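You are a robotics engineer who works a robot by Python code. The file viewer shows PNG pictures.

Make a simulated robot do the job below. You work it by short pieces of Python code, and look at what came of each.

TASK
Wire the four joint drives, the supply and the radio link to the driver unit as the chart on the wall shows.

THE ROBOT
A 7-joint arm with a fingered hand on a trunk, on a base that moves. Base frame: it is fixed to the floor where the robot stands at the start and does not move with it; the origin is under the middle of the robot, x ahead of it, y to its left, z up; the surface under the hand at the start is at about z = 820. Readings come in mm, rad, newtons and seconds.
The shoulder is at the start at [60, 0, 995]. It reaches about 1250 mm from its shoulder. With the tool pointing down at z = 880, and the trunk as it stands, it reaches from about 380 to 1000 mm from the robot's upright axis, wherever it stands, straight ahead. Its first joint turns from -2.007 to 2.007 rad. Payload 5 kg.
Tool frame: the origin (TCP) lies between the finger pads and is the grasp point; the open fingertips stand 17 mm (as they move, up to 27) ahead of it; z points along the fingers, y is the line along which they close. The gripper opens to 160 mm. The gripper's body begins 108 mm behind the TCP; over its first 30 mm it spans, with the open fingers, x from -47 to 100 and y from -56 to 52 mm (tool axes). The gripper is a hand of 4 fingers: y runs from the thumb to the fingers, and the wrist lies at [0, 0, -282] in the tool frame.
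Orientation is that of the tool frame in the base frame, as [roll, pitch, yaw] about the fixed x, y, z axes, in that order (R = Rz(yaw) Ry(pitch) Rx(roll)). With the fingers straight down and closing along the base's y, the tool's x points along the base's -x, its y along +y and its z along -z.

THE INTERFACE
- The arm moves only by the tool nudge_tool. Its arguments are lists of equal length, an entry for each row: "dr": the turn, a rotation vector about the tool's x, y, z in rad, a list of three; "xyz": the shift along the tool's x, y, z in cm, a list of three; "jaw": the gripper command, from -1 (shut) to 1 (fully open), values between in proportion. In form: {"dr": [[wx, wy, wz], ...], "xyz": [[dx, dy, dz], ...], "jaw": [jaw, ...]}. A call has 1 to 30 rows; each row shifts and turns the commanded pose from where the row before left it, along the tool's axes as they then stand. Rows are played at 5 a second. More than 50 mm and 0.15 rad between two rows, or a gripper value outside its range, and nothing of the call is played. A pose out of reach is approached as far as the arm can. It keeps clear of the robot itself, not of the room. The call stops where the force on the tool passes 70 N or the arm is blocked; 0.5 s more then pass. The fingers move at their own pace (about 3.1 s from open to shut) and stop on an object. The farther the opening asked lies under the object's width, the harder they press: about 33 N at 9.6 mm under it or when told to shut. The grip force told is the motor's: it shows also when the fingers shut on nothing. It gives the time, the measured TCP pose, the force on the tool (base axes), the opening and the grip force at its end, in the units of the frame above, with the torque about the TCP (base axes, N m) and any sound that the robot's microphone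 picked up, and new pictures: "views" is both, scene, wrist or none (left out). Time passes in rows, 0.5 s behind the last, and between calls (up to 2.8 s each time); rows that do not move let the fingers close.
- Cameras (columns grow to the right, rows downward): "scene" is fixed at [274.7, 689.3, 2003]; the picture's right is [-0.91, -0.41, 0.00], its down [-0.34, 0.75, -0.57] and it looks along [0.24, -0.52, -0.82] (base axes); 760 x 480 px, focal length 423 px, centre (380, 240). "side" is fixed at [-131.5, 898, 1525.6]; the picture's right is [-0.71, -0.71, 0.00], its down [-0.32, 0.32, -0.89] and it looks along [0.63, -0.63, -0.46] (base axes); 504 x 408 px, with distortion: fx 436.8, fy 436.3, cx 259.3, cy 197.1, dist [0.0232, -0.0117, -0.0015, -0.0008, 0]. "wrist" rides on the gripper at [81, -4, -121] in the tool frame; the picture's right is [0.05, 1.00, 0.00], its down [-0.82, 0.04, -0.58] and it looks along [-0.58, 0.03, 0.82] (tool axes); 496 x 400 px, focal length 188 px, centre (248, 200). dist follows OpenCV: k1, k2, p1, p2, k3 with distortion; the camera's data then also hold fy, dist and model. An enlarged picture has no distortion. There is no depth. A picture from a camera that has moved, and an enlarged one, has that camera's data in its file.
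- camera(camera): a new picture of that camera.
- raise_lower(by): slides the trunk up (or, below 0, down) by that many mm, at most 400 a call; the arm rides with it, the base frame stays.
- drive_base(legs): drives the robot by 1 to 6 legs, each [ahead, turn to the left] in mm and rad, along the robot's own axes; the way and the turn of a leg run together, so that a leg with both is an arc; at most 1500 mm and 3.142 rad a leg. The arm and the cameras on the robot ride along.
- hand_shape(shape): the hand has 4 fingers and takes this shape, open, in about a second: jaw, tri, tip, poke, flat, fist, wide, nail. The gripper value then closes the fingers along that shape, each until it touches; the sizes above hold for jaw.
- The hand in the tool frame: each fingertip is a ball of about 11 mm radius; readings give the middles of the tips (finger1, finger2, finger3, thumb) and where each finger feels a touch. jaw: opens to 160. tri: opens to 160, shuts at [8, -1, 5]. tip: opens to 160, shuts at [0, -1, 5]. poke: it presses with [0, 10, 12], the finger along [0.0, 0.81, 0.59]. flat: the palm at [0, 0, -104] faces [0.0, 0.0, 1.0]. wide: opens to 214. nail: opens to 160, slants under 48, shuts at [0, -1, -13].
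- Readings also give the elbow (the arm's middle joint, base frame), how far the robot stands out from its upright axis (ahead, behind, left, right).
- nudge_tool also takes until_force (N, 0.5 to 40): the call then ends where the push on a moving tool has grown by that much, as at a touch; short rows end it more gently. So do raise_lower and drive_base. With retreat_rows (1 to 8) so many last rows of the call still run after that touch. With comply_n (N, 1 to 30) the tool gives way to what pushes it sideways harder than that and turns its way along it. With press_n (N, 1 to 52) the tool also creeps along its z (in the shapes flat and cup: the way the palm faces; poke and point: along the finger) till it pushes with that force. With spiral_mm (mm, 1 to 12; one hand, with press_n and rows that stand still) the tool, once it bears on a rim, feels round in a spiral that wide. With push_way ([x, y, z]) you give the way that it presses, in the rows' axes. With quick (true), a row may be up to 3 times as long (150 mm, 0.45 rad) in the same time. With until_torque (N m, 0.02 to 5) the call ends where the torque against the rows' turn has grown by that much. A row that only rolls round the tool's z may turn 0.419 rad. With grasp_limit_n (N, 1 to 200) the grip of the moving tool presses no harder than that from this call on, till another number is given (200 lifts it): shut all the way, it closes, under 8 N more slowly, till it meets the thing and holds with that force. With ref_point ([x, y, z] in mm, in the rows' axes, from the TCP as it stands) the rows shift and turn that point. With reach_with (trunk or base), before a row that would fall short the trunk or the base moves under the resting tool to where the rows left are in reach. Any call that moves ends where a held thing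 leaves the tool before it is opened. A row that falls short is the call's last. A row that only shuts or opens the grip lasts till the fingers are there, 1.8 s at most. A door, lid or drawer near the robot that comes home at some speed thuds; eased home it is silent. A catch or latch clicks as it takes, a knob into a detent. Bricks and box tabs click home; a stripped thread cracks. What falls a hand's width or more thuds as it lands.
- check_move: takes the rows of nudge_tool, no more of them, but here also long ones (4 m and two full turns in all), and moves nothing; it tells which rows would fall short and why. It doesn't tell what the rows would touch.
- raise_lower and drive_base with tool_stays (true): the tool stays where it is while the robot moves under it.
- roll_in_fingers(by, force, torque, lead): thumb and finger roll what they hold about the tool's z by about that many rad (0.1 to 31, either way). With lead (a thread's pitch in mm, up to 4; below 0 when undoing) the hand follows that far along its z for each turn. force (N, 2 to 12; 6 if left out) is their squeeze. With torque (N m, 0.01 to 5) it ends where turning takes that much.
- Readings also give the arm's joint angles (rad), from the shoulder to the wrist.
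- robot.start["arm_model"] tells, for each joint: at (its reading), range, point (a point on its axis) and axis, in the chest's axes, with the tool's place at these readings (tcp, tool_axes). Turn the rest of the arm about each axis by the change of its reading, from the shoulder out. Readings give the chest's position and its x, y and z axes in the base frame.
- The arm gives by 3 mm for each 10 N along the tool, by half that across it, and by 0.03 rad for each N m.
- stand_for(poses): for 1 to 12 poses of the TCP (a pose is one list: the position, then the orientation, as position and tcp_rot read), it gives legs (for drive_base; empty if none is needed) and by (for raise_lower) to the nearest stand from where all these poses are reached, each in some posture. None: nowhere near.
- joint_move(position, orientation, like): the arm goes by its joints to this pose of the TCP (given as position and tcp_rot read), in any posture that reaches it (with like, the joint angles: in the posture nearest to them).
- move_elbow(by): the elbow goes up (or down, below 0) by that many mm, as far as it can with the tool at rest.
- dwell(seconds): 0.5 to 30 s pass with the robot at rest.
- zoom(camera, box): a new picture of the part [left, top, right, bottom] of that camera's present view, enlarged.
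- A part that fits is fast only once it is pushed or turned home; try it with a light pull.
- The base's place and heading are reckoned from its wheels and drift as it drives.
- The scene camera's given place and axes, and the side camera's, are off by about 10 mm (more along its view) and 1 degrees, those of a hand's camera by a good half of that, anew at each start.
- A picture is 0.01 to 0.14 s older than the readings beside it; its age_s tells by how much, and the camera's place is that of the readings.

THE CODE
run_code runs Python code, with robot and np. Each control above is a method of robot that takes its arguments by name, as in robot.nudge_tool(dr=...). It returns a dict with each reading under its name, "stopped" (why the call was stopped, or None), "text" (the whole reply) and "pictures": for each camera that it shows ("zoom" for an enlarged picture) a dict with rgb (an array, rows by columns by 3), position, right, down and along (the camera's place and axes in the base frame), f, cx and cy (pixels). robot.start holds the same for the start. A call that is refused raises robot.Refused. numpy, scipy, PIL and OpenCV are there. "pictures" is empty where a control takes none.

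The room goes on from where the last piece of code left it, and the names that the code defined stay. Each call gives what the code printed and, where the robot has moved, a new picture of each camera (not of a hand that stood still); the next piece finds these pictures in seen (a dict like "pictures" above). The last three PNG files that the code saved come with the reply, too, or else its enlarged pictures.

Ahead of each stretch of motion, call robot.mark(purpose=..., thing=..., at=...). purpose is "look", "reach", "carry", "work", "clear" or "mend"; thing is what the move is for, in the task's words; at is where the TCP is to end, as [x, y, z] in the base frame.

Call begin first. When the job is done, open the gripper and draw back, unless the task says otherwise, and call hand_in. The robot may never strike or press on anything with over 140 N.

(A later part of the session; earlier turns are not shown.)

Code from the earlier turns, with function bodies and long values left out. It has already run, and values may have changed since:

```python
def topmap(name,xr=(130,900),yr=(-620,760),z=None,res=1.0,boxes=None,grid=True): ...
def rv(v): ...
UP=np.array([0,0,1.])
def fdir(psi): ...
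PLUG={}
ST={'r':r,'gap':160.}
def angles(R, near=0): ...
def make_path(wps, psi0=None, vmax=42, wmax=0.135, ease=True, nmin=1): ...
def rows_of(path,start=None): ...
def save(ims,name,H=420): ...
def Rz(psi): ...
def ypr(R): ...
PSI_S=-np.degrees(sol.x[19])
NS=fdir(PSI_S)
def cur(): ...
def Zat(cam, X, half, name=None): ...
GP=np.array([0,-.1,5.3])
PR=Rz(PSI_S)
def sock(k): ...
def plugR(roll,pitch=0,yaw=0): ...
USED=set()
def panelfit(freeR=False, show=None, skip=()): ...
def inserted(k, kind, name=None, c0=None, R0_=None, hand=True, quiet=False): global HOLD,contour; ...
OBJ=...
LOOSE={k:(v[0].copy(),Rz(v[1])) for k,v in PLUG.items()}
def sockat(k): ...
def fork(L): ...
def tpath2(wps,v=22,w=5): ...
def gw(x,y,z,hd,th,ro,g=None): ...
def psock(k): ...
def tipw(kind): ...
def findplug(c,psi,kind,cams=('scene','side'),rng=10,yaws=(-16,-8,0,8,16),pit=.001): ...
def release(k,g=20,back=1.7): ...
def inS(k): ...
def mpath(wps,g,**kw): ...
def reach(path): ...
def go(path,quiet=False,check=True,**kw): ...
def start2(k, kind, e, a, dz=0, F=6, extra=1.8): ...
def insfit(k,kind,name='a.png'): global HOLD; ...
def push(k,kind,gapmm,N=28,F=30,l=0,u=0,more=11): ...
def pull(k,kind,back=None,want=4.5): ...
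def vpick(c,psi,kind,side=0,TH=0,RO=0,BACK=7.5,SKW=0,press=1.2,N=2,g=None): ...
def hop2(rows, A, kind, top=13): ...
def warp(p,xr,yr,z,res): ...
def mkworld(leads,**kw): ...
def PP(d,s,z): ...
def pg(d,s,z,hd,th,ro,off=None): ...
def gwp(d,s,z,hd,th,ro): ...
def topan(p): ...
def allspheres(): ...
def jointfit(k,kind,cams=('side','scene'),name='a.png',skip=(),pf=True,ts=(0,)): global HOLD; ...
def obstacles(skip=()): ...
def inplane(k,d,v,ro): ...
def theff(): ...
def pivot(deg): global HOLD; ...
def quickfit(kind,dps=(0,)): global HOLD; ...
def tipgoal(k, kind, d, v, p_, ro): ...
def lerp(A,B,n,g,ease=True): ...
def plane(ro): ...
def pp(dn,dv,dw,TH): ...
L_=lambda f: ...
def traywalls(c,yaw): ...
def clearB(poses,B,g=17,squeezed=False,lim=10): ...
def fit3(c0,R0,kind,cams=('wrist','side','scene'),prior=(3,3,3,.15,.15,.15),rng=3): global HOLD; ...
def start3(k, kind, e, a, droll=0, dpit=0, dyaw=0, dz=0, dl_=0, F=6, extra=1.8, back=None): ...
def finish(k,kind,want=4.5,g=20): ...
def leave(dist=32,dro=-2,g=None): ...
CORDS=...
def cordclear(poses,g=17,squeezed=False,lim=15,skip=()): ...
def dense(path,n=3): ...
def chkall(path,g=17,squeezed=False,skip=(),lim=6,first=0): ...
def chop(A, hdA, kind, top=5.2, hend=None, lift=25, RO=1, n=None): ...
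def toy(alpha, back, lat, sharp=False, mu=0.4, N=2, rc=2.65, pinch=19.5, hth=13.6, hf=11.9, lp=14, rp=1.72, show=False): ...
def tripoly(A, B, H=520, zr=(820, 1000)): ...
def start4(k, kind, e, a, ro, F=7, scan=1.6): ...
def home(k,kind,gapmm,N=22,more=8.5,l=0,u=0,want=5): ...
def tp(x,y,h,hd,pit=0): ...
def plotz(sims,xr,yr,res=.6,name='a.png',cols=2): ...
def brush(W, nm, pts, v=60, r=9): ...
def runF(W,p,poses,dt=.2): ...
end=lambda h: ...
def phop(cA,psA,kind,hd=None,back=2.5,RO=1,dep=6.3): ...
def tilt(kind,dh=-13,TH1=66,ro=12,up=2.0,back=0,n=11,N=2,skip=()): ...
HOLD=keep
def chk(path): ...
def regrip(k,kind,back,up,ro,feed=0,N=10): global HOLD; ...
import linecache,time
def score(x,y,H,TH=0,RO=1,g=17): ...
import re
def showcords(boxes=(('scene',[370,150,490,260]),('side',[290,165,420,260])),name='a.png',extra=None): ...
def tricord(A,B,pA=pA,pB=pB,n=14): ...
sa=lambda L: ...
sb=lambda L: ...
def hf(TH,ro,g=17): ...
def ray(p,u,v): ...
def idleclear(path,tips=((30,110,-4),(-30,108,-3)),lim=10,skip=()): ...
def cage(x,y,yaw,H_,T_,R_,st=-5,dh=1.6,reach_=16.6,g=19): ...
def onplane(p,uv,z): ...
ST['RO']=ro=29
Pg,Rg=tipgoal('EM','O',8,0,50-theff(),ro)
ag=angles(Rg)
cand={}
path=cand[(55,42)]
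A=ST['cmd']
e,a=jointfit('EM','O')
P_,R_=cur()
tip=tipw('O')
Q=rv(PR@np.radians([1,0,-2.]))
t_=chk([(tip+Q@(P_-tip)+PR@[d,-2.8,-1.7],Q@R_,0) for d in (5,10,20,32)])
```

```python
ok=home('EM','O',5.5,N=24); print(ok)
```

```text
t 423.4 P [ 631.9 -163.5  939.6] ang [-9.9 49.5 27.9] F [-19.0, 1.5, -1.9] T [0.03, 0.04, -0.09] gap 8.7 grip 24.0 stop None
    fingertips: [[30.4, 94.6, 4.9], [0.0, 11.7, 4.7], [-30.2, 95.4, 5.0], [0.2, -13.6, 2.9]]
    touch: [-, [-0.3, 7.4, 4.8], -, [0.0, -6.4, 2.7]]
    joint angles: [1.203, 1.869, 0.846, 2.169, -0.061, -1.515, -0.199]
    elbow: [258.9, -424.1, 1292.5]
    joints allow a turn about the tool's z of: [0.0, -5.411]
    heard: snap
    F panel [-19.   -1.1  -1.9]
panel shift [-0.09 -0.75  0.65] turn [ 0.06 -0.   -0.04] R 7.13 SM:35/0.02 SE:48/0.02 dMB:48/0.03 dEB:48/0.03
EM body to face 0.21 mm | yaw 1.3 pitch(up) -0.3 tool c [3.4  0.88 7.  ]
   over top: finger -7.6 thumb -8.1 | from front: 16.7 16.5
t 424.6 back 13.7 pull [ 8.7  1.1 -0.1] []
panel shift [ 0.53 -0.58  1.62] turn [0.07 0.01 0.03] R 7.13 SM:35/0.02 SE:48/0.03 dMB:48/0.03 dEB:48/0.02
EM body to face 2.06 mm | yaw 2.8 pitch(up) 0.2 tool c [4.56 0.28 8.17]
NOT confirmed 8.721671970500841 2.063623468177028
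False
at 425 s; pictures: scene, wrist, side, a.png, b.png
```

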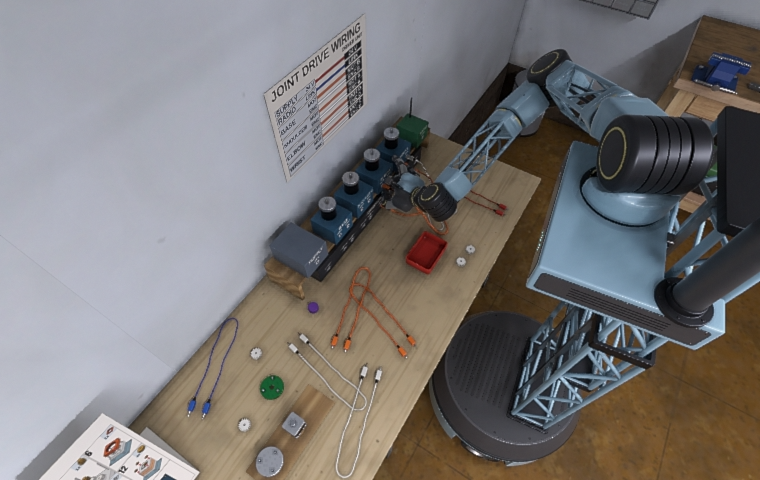

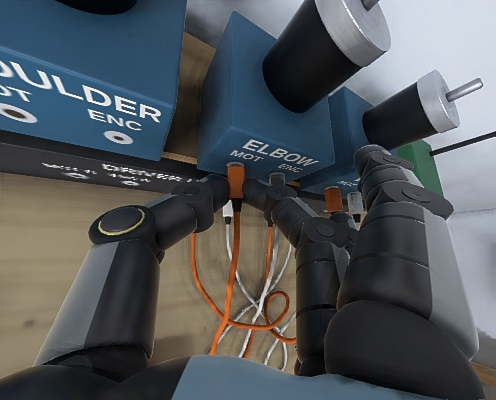

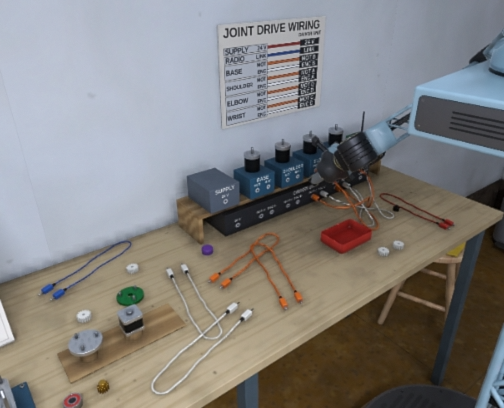

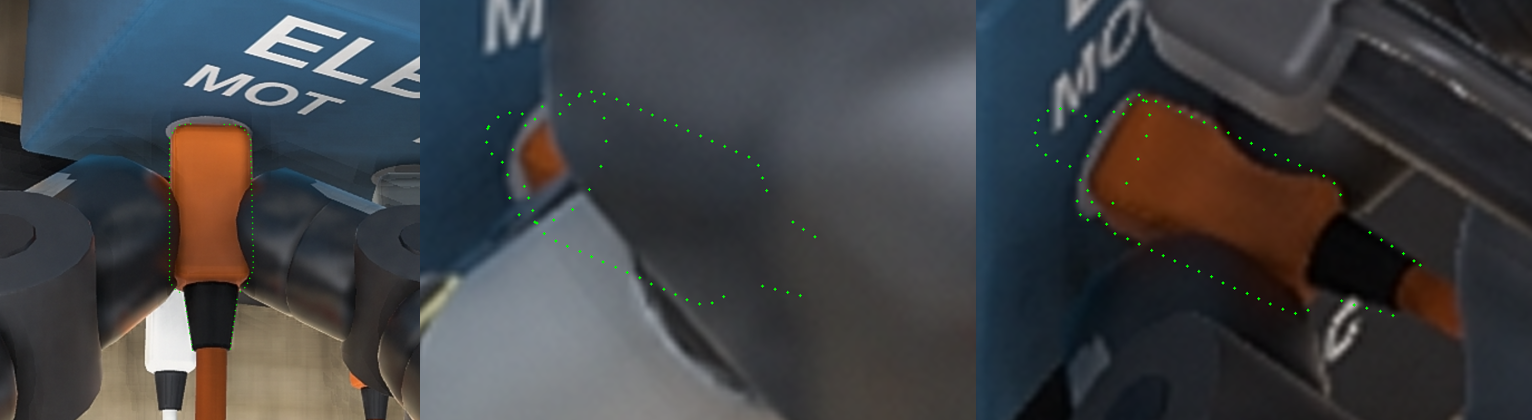

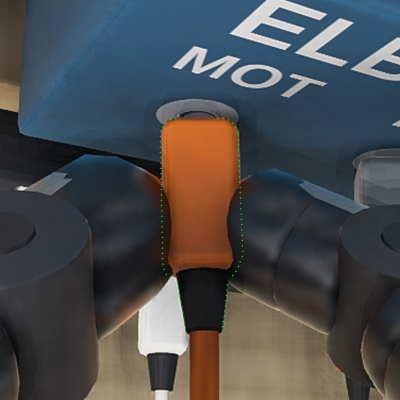

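```python
def home(k,kind,gapmm,N=24,more=8.5,l=0,u=0,want=3.6,c=.43,needsnap=True):
    r,g_=push(k,kind,gapmm,N=N,more=more,l=l,u=u)
    if (needsnap and 'snap' not in r['text']) or g_>.7: print('no snap or gap left',g_); return False
    F0=-(PR.T@np.array(r['force']))[0]
    F_,im=pull(k,kind,back=(F0+want)*c)
    gp=lambda: (psock(k)-(cur()[0]+cur()[1]@(HOLD[0]+HOLD[1][:,0]*13)))@NS
    if F_<2 and gp()<1: F_,im=pull(k,kind,back=(want-F_)*.42)
    save([im],'b.png',400)
    if F_>2 and gp()<.6:
        r=release(k,g=20,back=F_*.43); USED.add(k); ST['cmd']=cur(); print('held %.1f N; let go'%F_,r['finger_gap'],sorted(USED)); return True
    print('NOT confirmed',F_,gp()); return False
ok=home('EM','O',2.1,more=11,needsnap=False); print(ok)
```

```text
t 426.3 P [ 630.8 -164.2  940.8] ang [-9.8 49.5 27.9] F [-16.0, 1.3, -0.7] T [0.01, 0.02, -0.04] gap 7.9 grip 24.2 stop None
    fingertips: [[29.6, 93.7, 4.7], [0.0, 11.7, 4.7], [-30.6, 94.1, 5.6], [0.4, -14.7, 2.8]]
    touch: [-, [-0.2, 7.0, 4.7], -, [0.5, -5.7, 4.0]]
    joint angles: [1.204, 1.869, 0.846, 2.173, -0.063, -1.515, -0.202]
    elbow: [259.9, -428.3, 1291.6]
    joints allow a turn about the tool's z of: [0.0, -5.411]
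    F panel [-16.   -0.9  -0.7]
panel shift [-1.02 -1.23  0.65] turn [-0.04  0.11 -0.03] R 7.13 SM:35/0.02 SE:48/0.03 dMB:48/0.03 dEB:48/0.03
EM body to face 0.28 mm | yaw 1.4 pitch(up) -0.2 tool c [3.64 0.81 7.3 ]
   over top: finger -7.7 thumb -8.0 | from front: 17.1 16.9
t 427.6 back 8.4 pull [ 2.4  0.9 -0.1] []
panel shift [-0.08 -1.99  1.02] turn [-0.03  0.02 -0.03] R 7.13 SM:35/0.02 SE:48/0.03 dMB:48/0.03 dEB:48/0.03
EM body to face 0.33 mm | yaw 1.9 pitch(up) 0.3 tool c [4.22 0.56 8.17]
held 2.4 N; let go 19.5 ['EE', 'EM', 'WE', 'WM', 'dEC', 'dED', 'dMC', 'dMD']
True
at 429 s; pictures: scene, wrist, side, a.png, b.png
```

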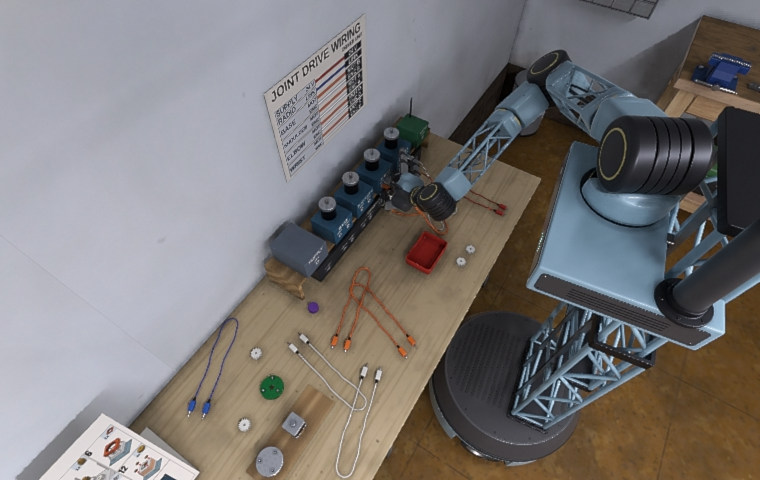

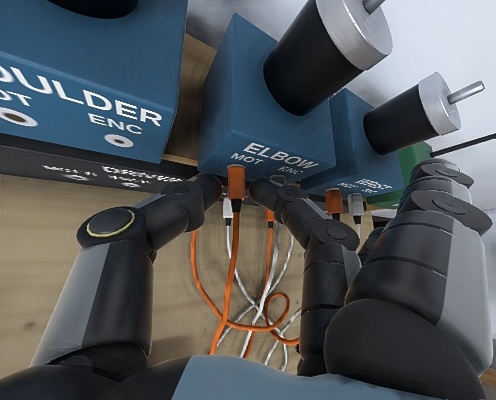

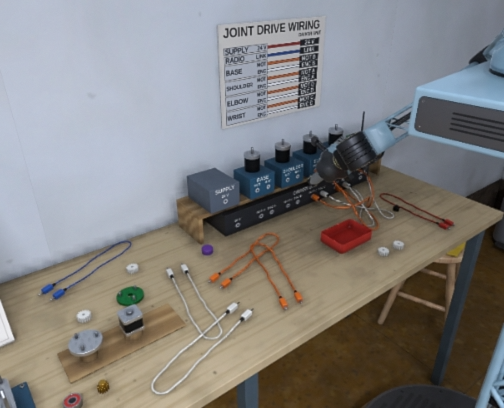

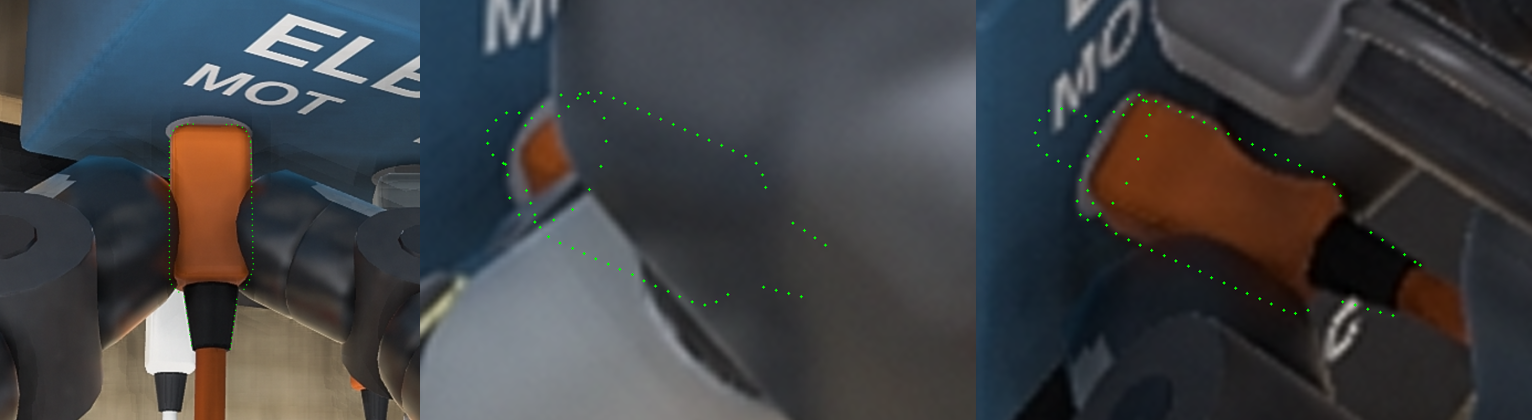

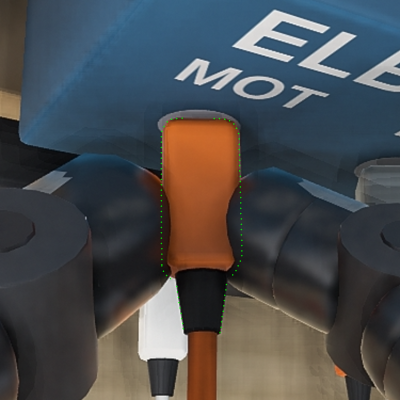

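```python
ims=[]
for k in ('EM','WM','WE'):
    ims.append(Zat('wrist',sock(k)-NS*12,22)['rgb'])
save(ims,'a.png',450)
save([Zat('scene',sock(k)-NS*12,22)['rgb'] for k in ('WM',)]+[Zat('side',sock(k)-NS*12,22)['rgb'] for k in ('dMC',)],'b.png',450)
```

```text
at 429 s; pictures: a.png, b.png
```

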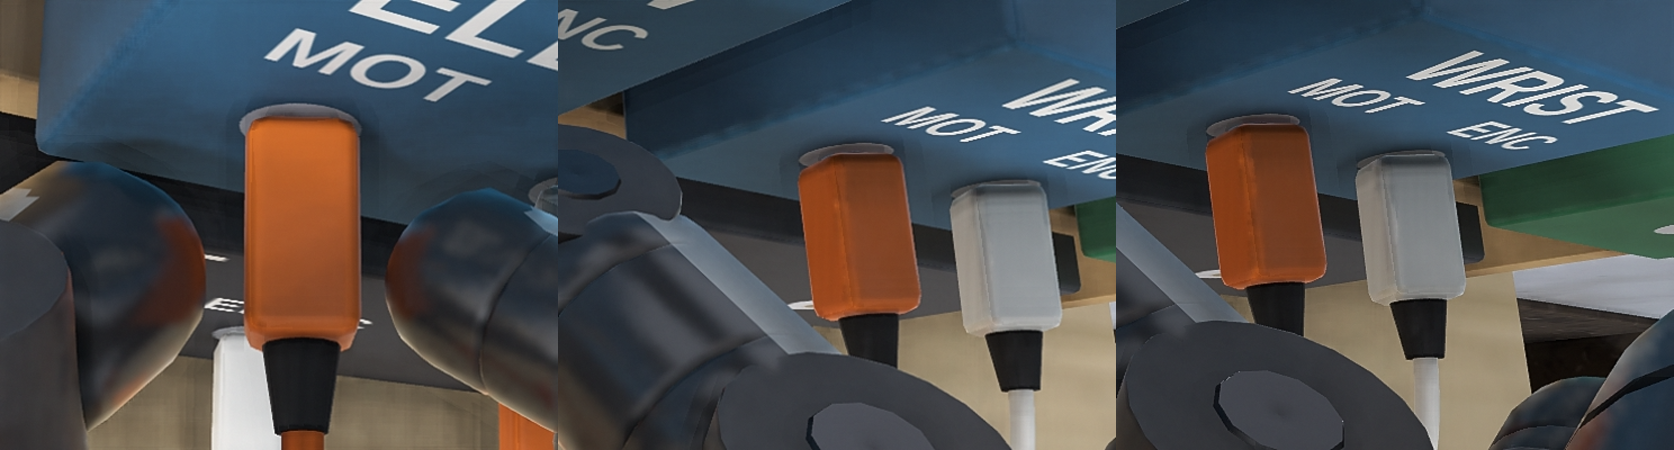

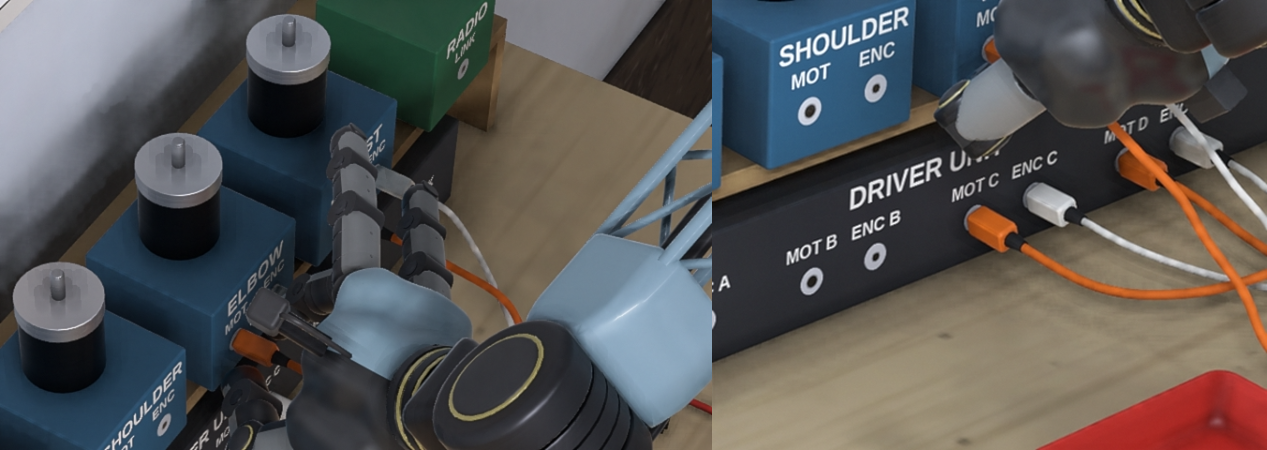

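```python
panelfit()
for k,kind in (('EM','O'),('WM','O'),('WE','W')):
    g_,im=inserted(k,kind,c0=psock(k)-NS*13.3,R0_=plugR(27 if kind=='O' else 30),hand=False)
topmap('b.png',xr=(205,790),yr=(-260,760),res=.75)
print({k:(v[0].round(),round(float(ypr(v[1])[0]))) for k,v in LOOSE.items()})
```

```text
panel shift [-0.02 -1.99  1.12] turn [-0.04  0.02 -0.05] R 7.13 SM:35/0.02 SE:48/0.03 dMB:48/0.03 dEB:48/0.03
EM body to face 0.28 mm | yaw 1.6 pitch(up) 1.2 tool c [4.25 0.36 8.12]
WM body to face 0.84 mm | yaw 1.7 pitch(up) -0.8 tool c [-36.17 106.52  46.92]
WE body to face 0.10 mm | yaw -0.1 pitch(up) 0.3 tool c [-49.84 143.08  61.29]
{'Ra': (array([ 258., -354.,  827.]), 171), 'Rb': (array([ 264., -315.,  827.]), 171), 'O3a': (array([371., 248., 827.]), 148), 'O3b': (array([383., 290., 827.]), 150), 'O4a': (array([571., 341., 827.]), 99), 'O4b': (array([533., 335., 827.]), 98), 'W3a': (array([655., 372., 827.]), -19), 'W3b': (array([668., 410., 827.]), -19), 'W4a': (array([455., 385., 827.]), -83), 'W4b': (array([415., 378., 827.]), -81), 'Ba': (array([830., 656., 827.]), 106), 'Bb': (array([791., 645., 827.]), 106)}
at 429 s; pictures: b.png
```

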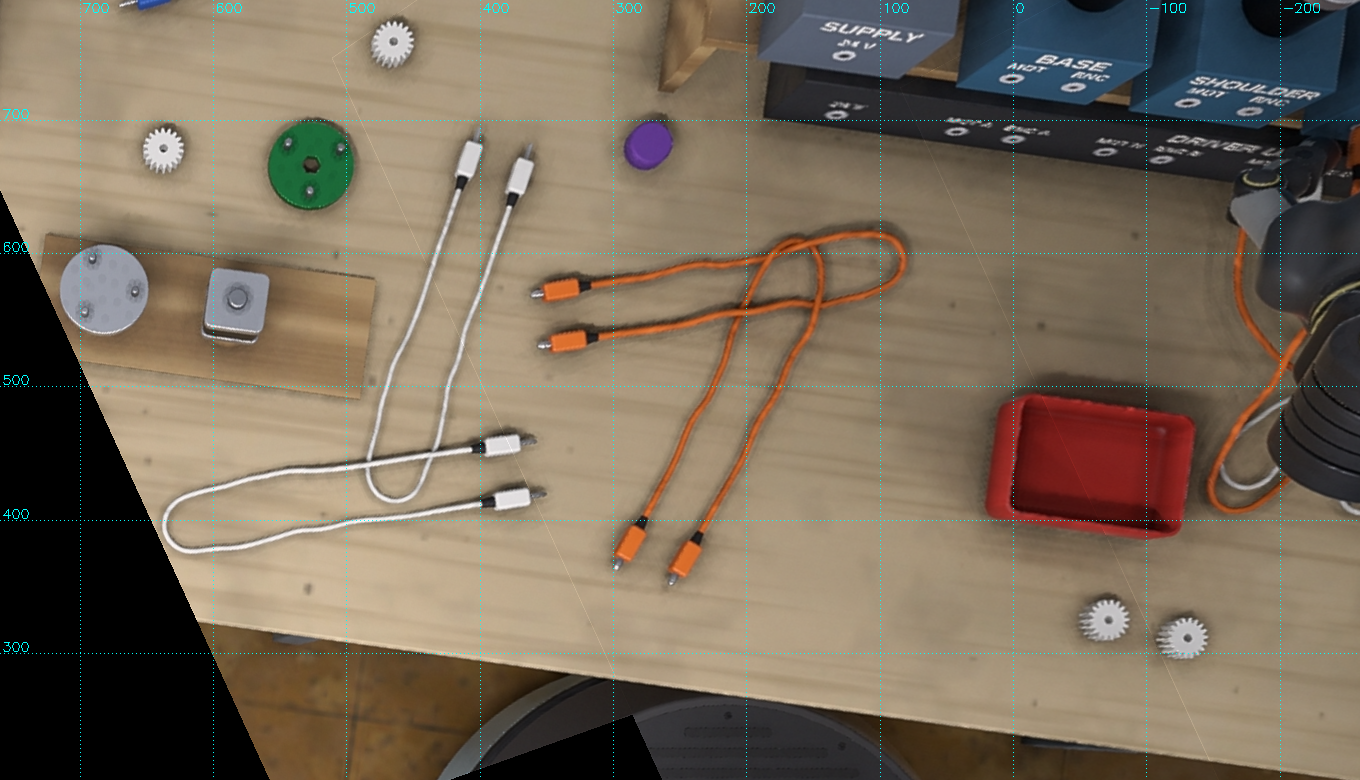

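```python
a_=Zat('scene',np.array([575,165,824.]),45)['rgb']; b_=Zat('side',np.array([575,165,824.]),45)['rgb']
save([a_,b_],'a.png',620)
a_=Zat('scene',np.array([440,440,824.]),45)['rgb']; save([a_],'b.png',500)
print({k:(v[0].round(),round(float(v[1]))) for k,v in PLUG.items()}); print(OBJ)
```

```text
{'W1a': (array([ 442., -450.,  827.]), 12), 'W1b': (array([ 434., -411.,  827.]), 12), 'Ra': (array([ 258., -354.,  827.]), 171), 'Rb': (array([ 264., -315.,  827.]), 171), 'W2a': (array([ 328., -247.,  827.]), -160), 'W2b': (array([ 315., -210.,  827.]), -160), 'O1a': (array([ 577., -294.,  827.]), -100), 'O1b': (array([ 538., -286.,  827.]), -99), 'O2a': (array([321., 100., 827.]), 166), 'O2b': (array([330., 139., 827.]), 166), 'O3a': (array([371., 248., 827.]), 148), 'O3b': (array([383., 290., 827.]), 150), 'O4a': (array([571., 341., 827.]), 99), 'O4b': (array([533., 335., 827.]), 98), 'W3a': (array([655., 372., 827.]), -19), 'W3b': (array([668., 410., 827.]), -19), 'W4a': (array([455., 385., 827.]), -83), 'W4b': (array([415., 378., 827.]), -81), 'Ba': (array([830., 656., 827.]), 106), 'Bb': (array([791., 645., 827.]), 106)}
{'gearK': (425, -311, 12, 20), 'gear1': (325, -63, 18, 12), 'gear2': (312, -123, 18, 12), 'cap': (680, 277, 17, 14), 'gear3': (757, 468, 18, 12), 'gear4': (678, 638, 18, 12), 'disc': (668, 528, 33, 16), 'motor': (555, 590, 30, 62), 'disc2': (568, 682, 33, 30)}
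at 429 s; pictures: a.png, b.png
```

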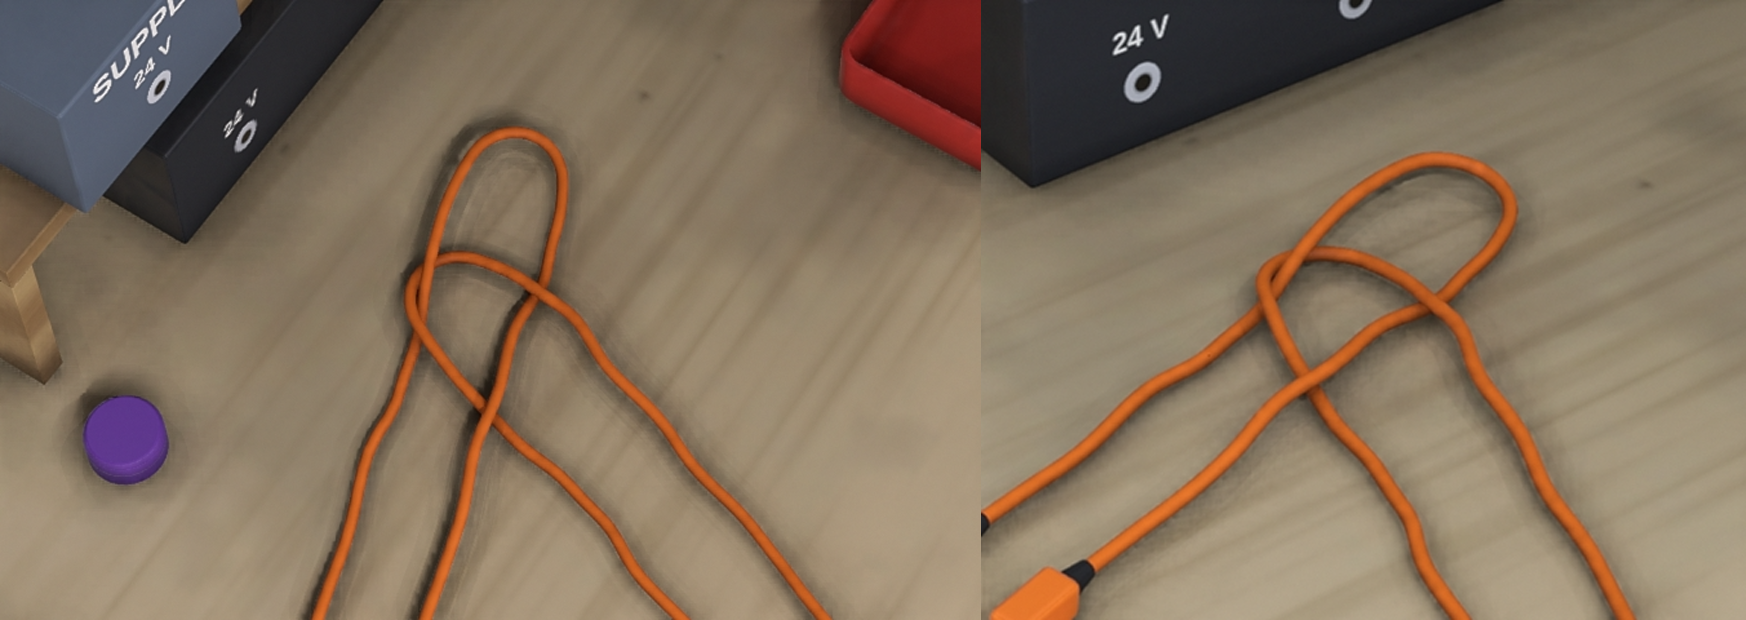

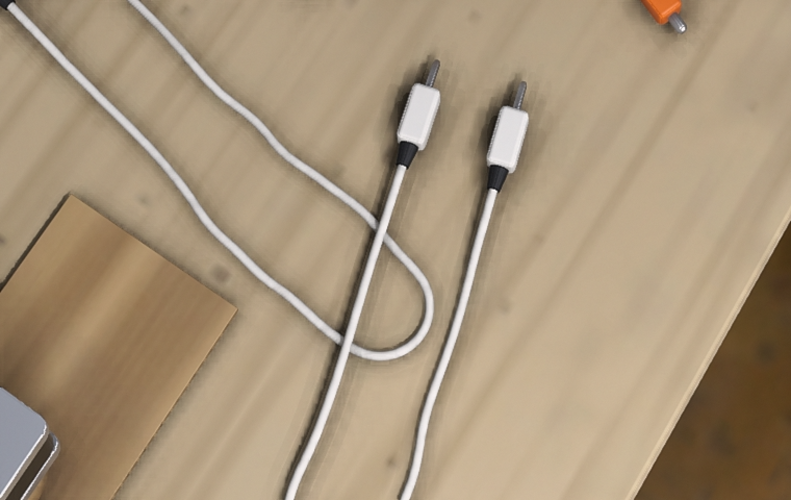

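```python
U_,O_=822.6,828.2
def P3(L): return np.array([[*p,822.8] if len(p)==2 else p for p in L],float)
LAY={'O4':P3([(574.5,318.5,826.7),(585,270),(591,235),(593,205),(596,186,U_),(607,155,O_),(613,125,825),(612,97),(597,82),(578,90),(566,118),(562,148,U_),(560,175,825),(555,205,O_),(546,245),(540,285),(536,312.5,826.7)]),
 'O3':P3([(390.3,236,826.7),(430,212),(470,192),(510,172),(540,153,826),(562,148,O_),(590,144,825),(606,152,U_),(610,165,824),(596,186,O_+.6),(580,195,826),(555,205,U_),(530,214),(497,226),(475,243),(440,255),(402.7,278.6,826.7)]),
 'W3':P3([(633.4,379.4,826.7),(590,395),(545,413),(500,425),(450,436),(424,446),(415,463),(424,481),(445,483),(480,473),(515,464),(560,440),(605,430),(646.4,417.4,826.7)]),
 'W4':P3([(452.2,407.6,826.7),(449,437,O_),(444,483,O_),(438,545),(425,595),(412,628),(393,637),(378,622),(381,585),(394,520),(402,460),(411.4,400.5,826.7)])}
print({k:round(np.linalg.norm(np.diff(v,axis=0),axis=1).sum()) for k,v in LAY.items()})
def world(leads,n=31,**kw):
    W=mkworld(leads,n=n,**{'k':.005*(n-1)/20,**kw})
    for nm in leads: W.put(nm,Rz(PLUG[nm+'a'][1]),LAY[nm],Rz(PLUG[nm+'b'][1]))
    for nm in leads:
        for e_ in 'ab': W.fix(nm+e_,PLUG[nm+e_][0],Rz(PLUG[nm+e_][1]))
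    W.step(300)
    for nm in leads:
        for e_ in 'ab': W.free(nm+e_)
    W.step(300); return W
def crossings(W,a,b):
    A,B=W.line(a),W.line(b); out=[]
    for i in range(len(A)-1):
        for j in range(len(B)-1):
            M=np.stack([A[i+1,:2]-A[i,:2],B[j,:2]-B[j+1,:2]],1)
            if abs(np.linalg.det(M))<1e-6: continue
            s,t=np.linalg.solve(M,B[j,:2]-A[i,:2])
            if 0<=s<1 and 0<=t<1: out.append('%d/%d%s'%(i,j,'o' if A[i,2]+s*(A[i+1,2]-A[i,2])>B[j,2]+t*(B[j+1,2]-B[j,2]) else 'u'))
    return ' '.join(out)
t0=time.time(); WO=world(['O3','O4']); WO.report(['O3a','O3b','O4a','O4b']); print(crossings(WO,'O3','O4'),time.time()-t0)
import os; print(os.cpu_count())
plotz([(WO,'start')],(300,760),(-120,420),res=.8,cols=1)
```

```text
{'O4': 497, 'O3': 497, 'W3': 494, 'W4': 492}
 O3a [372 248 827] [150   0   0] | O3b [383 290 827] [151   0   0] | O4a [571 341 827] [99  0  0] | O4b [533 335 827] [99  0  0] {}
11/20o 14/10u 17/7o 19/23u 2.851863384246826
2
at 429 s; pictures: a.png
```

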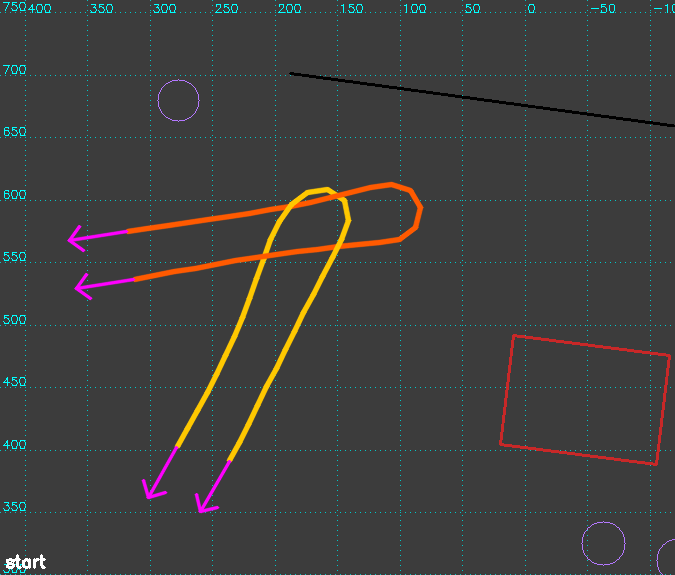

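```python
def tosock(k,d=10):
    c_,_=inS(k); return [(*(c_-NS*(60+d)+UP*(22 if k[0]=='d' else 8)),PSI_S+4,0),(*(c_-NS*(10+d)),PSI_S,0),(*c_,PSI_S,0)]
def carry(W,p,other,mids,k,v=30,w=6.5):
    c_,R_=W.pose(p); y0=ypr(R_)[0]; wps=[(*c_,y0,0)]
    if other is not None:
        c2,R2=W.pose(other); y2=(ypr(R2)[0]-y0+180)%360-180+y0
        wps+=[(*(c_+UP*14),y0,0),(*(c2+UP*20),y2,0),(*(c2+UP*14),y2,0),(*(c2+UP*35),y2-12,0)]
    W.run(p,tpath2(wps+mids+tosock(k),v=v,w=w)); W.step(400); return W
sims=[]; t0=time.time()
for p,o,mids in (('O3a','O3b',[(420,230,950,110,0),(490,110,1010,55,0),(545,0,930,10,0)]),('O3b','O3a',[(410,200,950,110,0),(490,100,1010,55,0),(545,0,930,10,0)]),
                 ('O4a','O4b',[(520,270,950,75,0),(515,130,1010,35,0),(545,0,930,5,0)]),('O4b','O4a',[(540,270,950,75,0),(520,130,1010,35,0),(545,0,930,5,0)])):
    W=carry(fork(WO),p,o,mids,'dMB'); W.report(['O3a','O3b','O4a','O4b'],p); print('   ',crossings(W,'O3','O4')); sims.append((W,p+' first'))
print(time.time()-t0); plotz(sims,(300,760),(-120,420),res=.8)
```

```text
O3a O3a [656 -52 844] [-8  0  1] | O3b [381 296 827] [142   0   0] | O4a [576 333 827] [87  0  0] | O4b [531 334 827] [81  0  0] {'tray': 0.005}
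    10/14o 13/12u 16/10o 21/22u
O3b O3a [377 234 827] [124   0   0] | O3b [656 -52 844] [-8  0  1] | O4a [560 312 827] [84  0  0] | O4b [545 305 827] [100   2   0] {'tray': 0.004}
    11/18o 13/10u 15/9o 15/21u 18/18o 21/14o
O4a O3a [359 240 827] [136   0 -90] | O3b [387 280 827] [125   0 -90] | O4a [655 -52 844] [-8  0  0] | O4b [488 285 827] [79  0  0] {}
    6/22o 13/9u 15/10o 23/23u
O4b O3a [373 246 827] [130   0   0] | O3b [386 292 827] [137   0   0] | O4a [528 312 828] [  87   -3 -173] | O4b [656 -52 844] [-8  0  1] {}
    13/19u 14/12u 15/16o 19/7o
69.70077729225159
at 429 s; pictures: a.png
```

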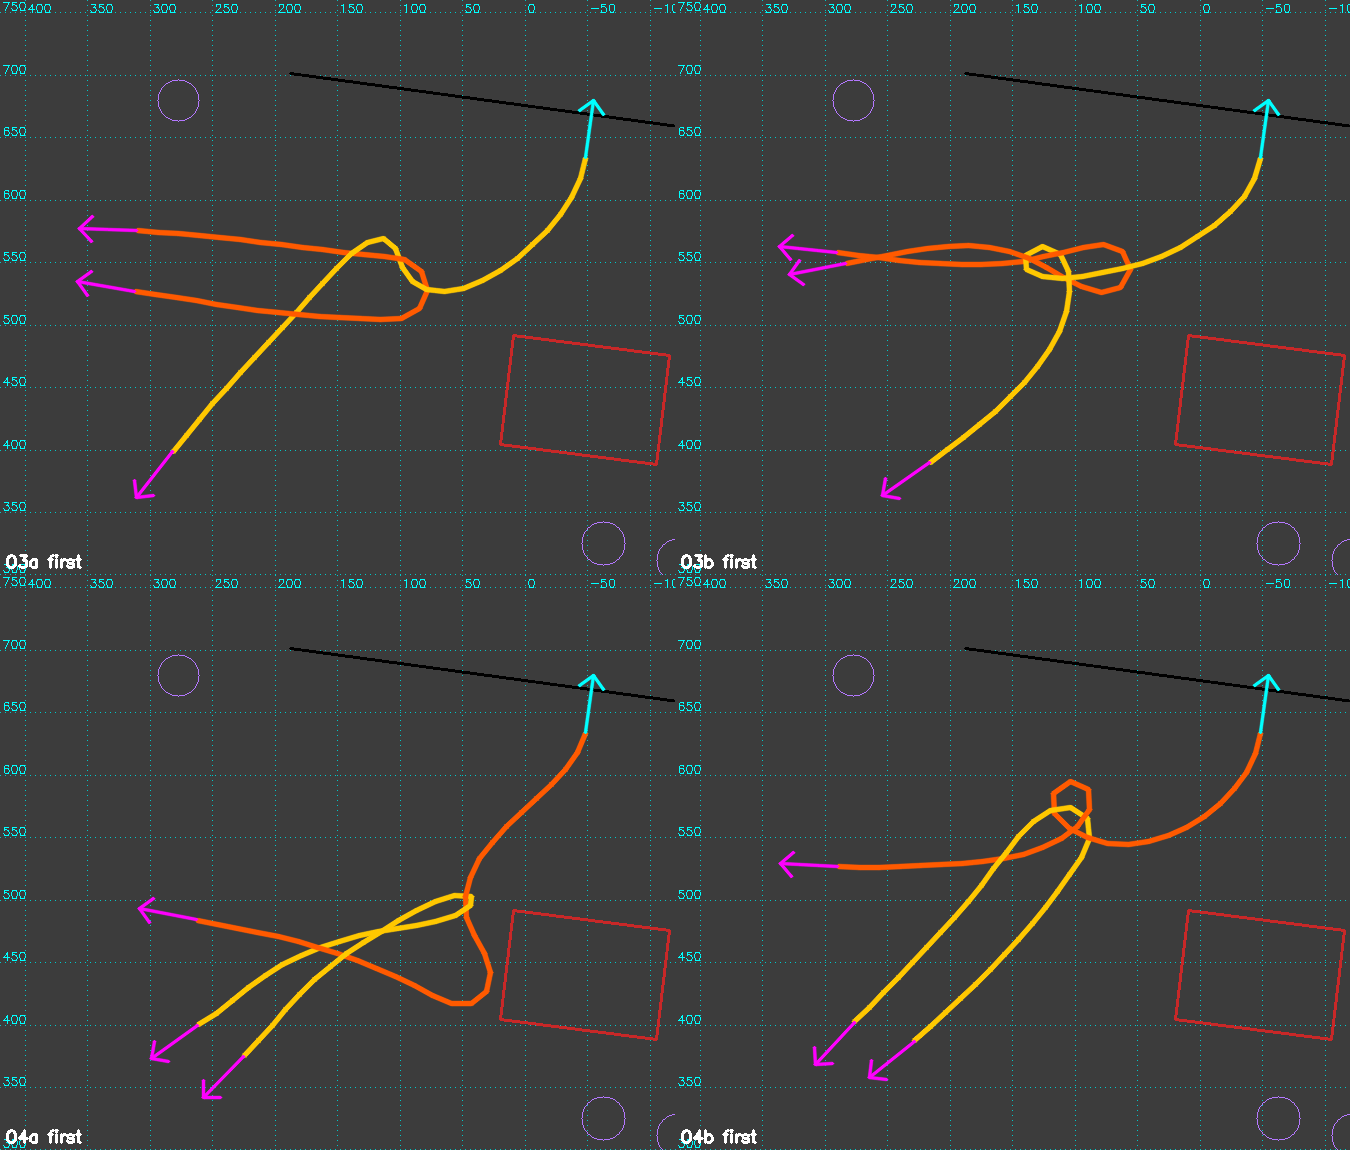

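```python
WA=sims[0][0]; s2=[]; t0=time.time(); ALL=['O3a','O3b','O4a','O4b']
for p,o in (('O4a','O4b'),('O4b','O4a')):
    W=carry(fork(WA),p,o,[(525,280,940,65,0),(520,180,990,30,0),(555,90,920,5,0)],'dMA'); W.report(ALL,p); print('   ',crossings(W,'O3','O4')); s2.append((W,p+' dMA'))
    W2=carry(fork(W),o,None,[(*(W.pose(o)[0]+[0,-10,60]),80,0),(480,170,1030,50,0),(530,20,1000,10,0)],'SM'); W2.report(ALL,o); print('   ',crossings(W2,'O3','O4')); s2.append((W2,o+' SM'))
    c_,R_=W2.pose('O3b'); W3_=carry(fork(W2),'O3b',None,[(*(c_+[10,-10,60]),ypr(R_)[0]-10,0),(470,200,1020,60,0),(550,110,990,10,0)],'BM'); W3_.report(ALL,'O3b'); print('   ',crossings(W3_,'O3','O4')); s2.append((W3_,'O3b BM'))
print(time.time()-t0); plotz(s2,(300,760),(-120,420),res=1.0,cols=3)
```

```text
O4a O3a [656 -52 844] [-8  0  1] | O3b [403 249 827] [108   0 180] | O4a [670  57 844] [-8  0  0] | O4b [498 293 827] [84  0  0] {}
    9/13o 12/10u 17/12o 20/19u
O4b O3a [656 -52 844] [-8  0  1] | O3b [401 241 827] [105   0 180] | O4a [671  57 844] [-8  0  0] | O4b [656 -47 938] [-8  0  0] {'tray': 0.003}
    7/22u 10/8o 15/6u 17/8o
O3b O3a [656 -52 844] [-8  0  0] | O3b [673  72 938] [-8  0  1] | O4a [671  57 844] [-8  0  0] | O4b [656 -47 938] [-8  0  0] {'tray': 0.049}
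    7/22u 13/4o 16/6u 27/2o
O4b O3a [656 -52 844] [-8  0  1] | O3b [395 245 827] [116   0 180] | O4a [566 314 827] [82  0  0] | O4b [670  57 844] [-8  0  0] {}
    10/14o 12/11u 17/13o 20/18u
O4a O3a [656 -52 844] [-8  0  1] | O3b [394 228 827] [ 98   0 180] | O4a [656 -47 938] [-8  0  0] | O4b [670  57 844] [-8  0  0] {}
    9/20u 11/13o 17/11u 20/15o
O3b O3a [656 -52 844] [-8  0  0] | O3b [673  72 938] [-8  0  1] | O4a [656 -47 938] [-8 -1  0] | O4b [670  57 844] [-8  0  0] {}
    9/21u 10/10o 17/10u 20/8o
63.37259840965271
at 429 s; pictures: a.png
```

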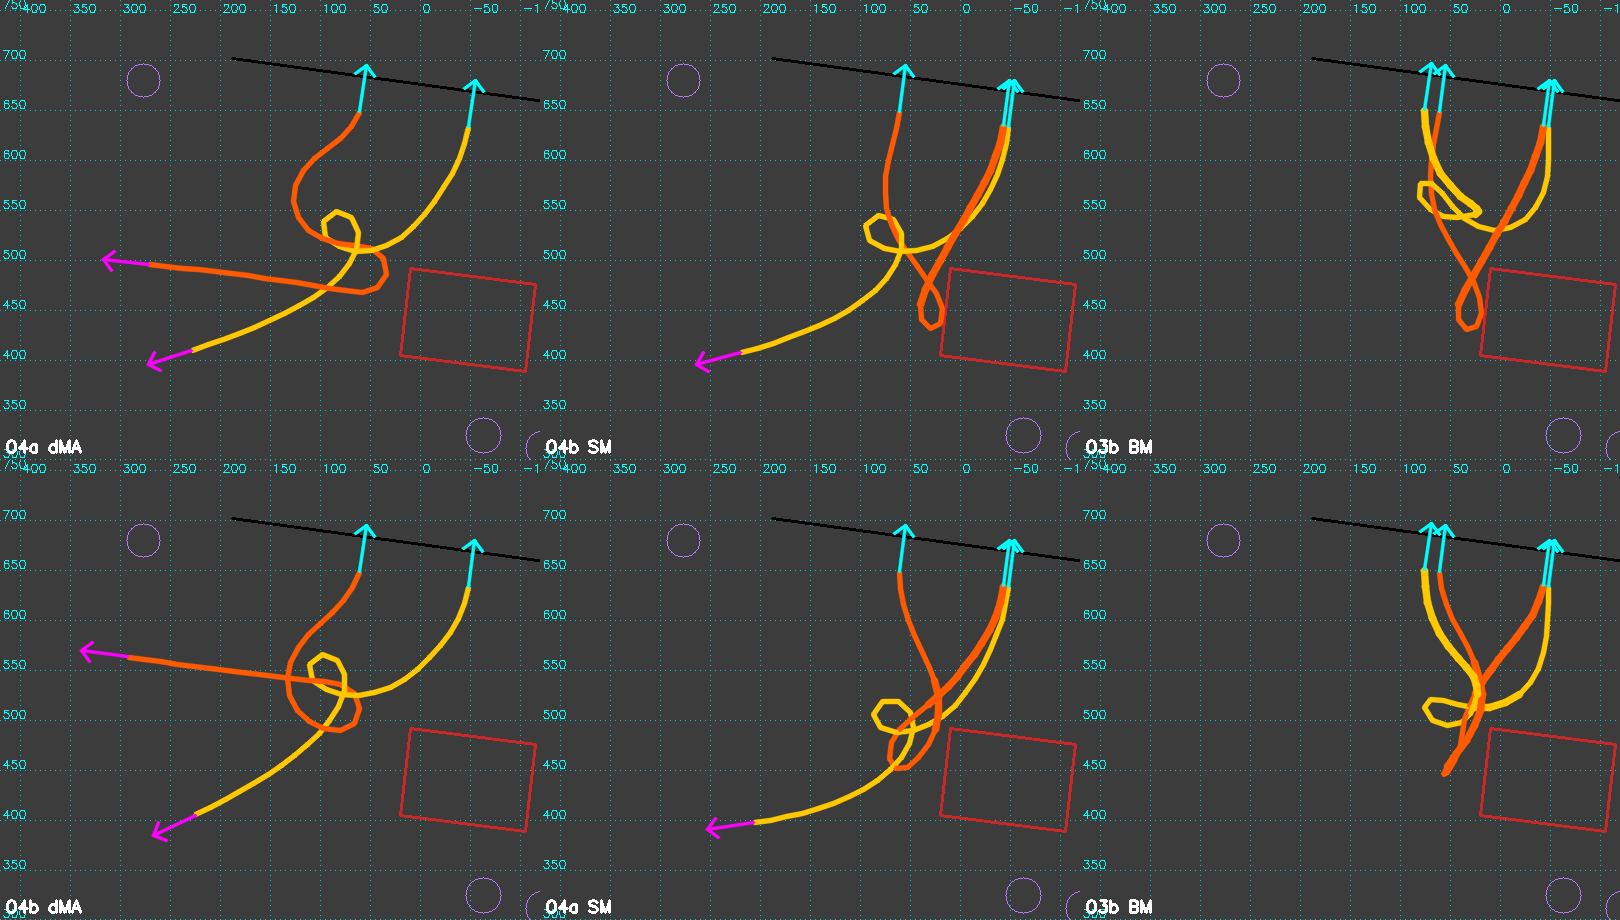

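```python
WW=world(['W4'],n=21); ss=[]; t0=time.time()
def laysim(W,p,o,mids,k,v=40,w=7,show=True):
    W=fork(W); c_,R_=W.pose(p); y0=ypr(R_)[0]; c2,R2=W.pose(o); y2=(ypr(R2)[0]-y0+180)%360-180+y0
    wps=[(*c_,y0,0),(*(c_+UP*14),y0,0),(*(c2+UP*20),y2,0),(*(c2+UP*14),y2,0)]
    W.run(p,tpath2(wps,v=15)); P=tpath2([wps[-1]]+mids+tosock(k),v=v,w=w); tr=[]
    for x in P: W.run(p,[x]); tr.append(np.r_[x[0],W.pose(o)[0]])
    W.step(400)
    if show: print(np.array(tr)[::3].round().astype(int).tolist())
    return W,len(P)
for p,o,mids in (('W4a','W4b',[(420,400,1000,-80,0),(425,390,1300,-75,0),(410,300,1400,-70,0),(365,150,1385,-60,0),(375,105,1300,-50,0),(470,40,1080,-25,0),(545,-30,920,-10,0)]),
                 ('W4b','W4a',[(440,400,1000,-80,0),(440,390,1300,-75,0),(410,300,1400,-70,0),(365,150,1385,-60,0),(375,105,1300,-50,0),(470,40,1080,-25,0),(545,-30,920,-10,0)])):
    W,n_=laysim(WW,p,o,mids,'dEB'); W.report(['W4a','W4b'],p+' %d rows'%n_); ss.append((W,p))
print(time.time()-t0); plotz(ss,(250,760),(-150,420),res=.8)
```

```text
[[417, 386, 879, 415, 378, 827], [420, 400, 996, 423, 351, 827], [423, 399, 1117, 438, 331, 828], [425, 394, 1237, 438, 325, 834], [422, 371, 1345, 414, 370, 849], [403, 273, 1399, 368, 401, 911], [365, 157, 1387, 346, 108, 896], [377, 101, 1291, 298, 199, 845], [417, 70, 1186, 320, 191, 832], [469, 41, 1083, 326, 189, 827], [515, 2, 980, 326, 190, 827], [561, -60, 891, 328, 191, 829], [650, -93, 844, 327, 184, 828]]
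W4a 37 rows W4a [650 -93 844] [-8  0  0] | W4b [326 181 827] [128   0  90] {'tray': 0.002}
[[450, 391, 879, 455, 385, 827], [440, 400, 996, 478, 358, 827], [440, 399, 1118, 502, 329, 828], [440, 394, 1238, 507, 325, 834], [434, 371, 1346, 457, 386, 849], [401, 275, 1399, 350, 396, 910], [365, 158, 1387, 385, 126, 894], [377, 102, 1292, 295, 214, 845], [416, 71, 1187, 302, 192, 832], [469, 41, 1083, 301, 186, 827], [515, 2, 980, 300, 185, 828], [561, -60, 891, 297, 179, 829], [650, -93, 844, 315, 170, 827]]
W4b 37 rows W4a [321 165 827] [130   0 -88] | W4b [650 -93 844] [-8  0  0] {'tray': 0.042}
6.259339094161987
at 429 s; pictures: a.png
```

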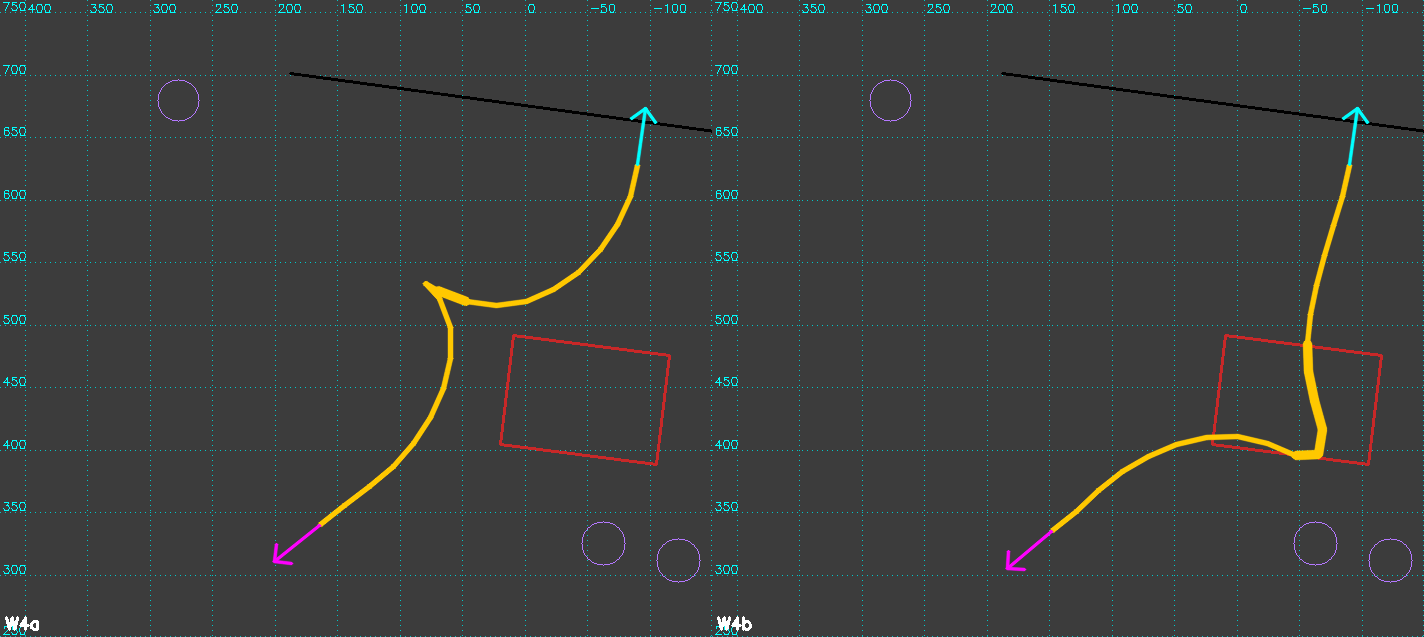

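```python
cA,psA,ims=findplug((455,385),-83,'W'); cB,psB,ims2=findplug((415,378),-81,'W'); save(ims+ims2,'a.png',300)
CORDS['O1up']=np.array([[617,-161,937],[592,-157,936],[565,-153,925],[535,-150,900],[505,-148,865],[470,-145,830.]])
def chain(wps,psi0=None,n=30):
    # one check_move over a long way, with few rows
    path=make_path(wps,psi0=psi0,vmax=42); idx=np.unique(np.linspace(0,len(path)-1,min(n,len(path))).round().astype(int))
    t=robot.check_move(**rows_of([path[i] for i in idx],ST['cmd']))['text'].split('\n')[0]
    m=re.search(r'row (\d+)',t); 
    if m: p_=path[idx[min(int(m.group(1))-1,len(idx)-1)]]; t=t[:230]+' @ %s %s'%((p_[0]+p_[1]@GP).round(),angles(p_[1]).round())
    return t
G0=cA-fdir(psA)*6.5
appr=[leave(34,0),gw(560,-110,985,-12,38,18,18),gw(510,120,990,-45,15,6,17),gw(462,350,910,-78,2,1,17),gw(G0[0],G0[1],862,psA,0,1,16.8)]
print(chain(appr))
```

```text
found [455.5 385.5 826.3] [-83.2   0.    0. ]
found [415.4 378.  826. ] [-81.6   0.    0. ]
every row is in reach
at 429 s; pictures: scene, wrist, side, a.png
```

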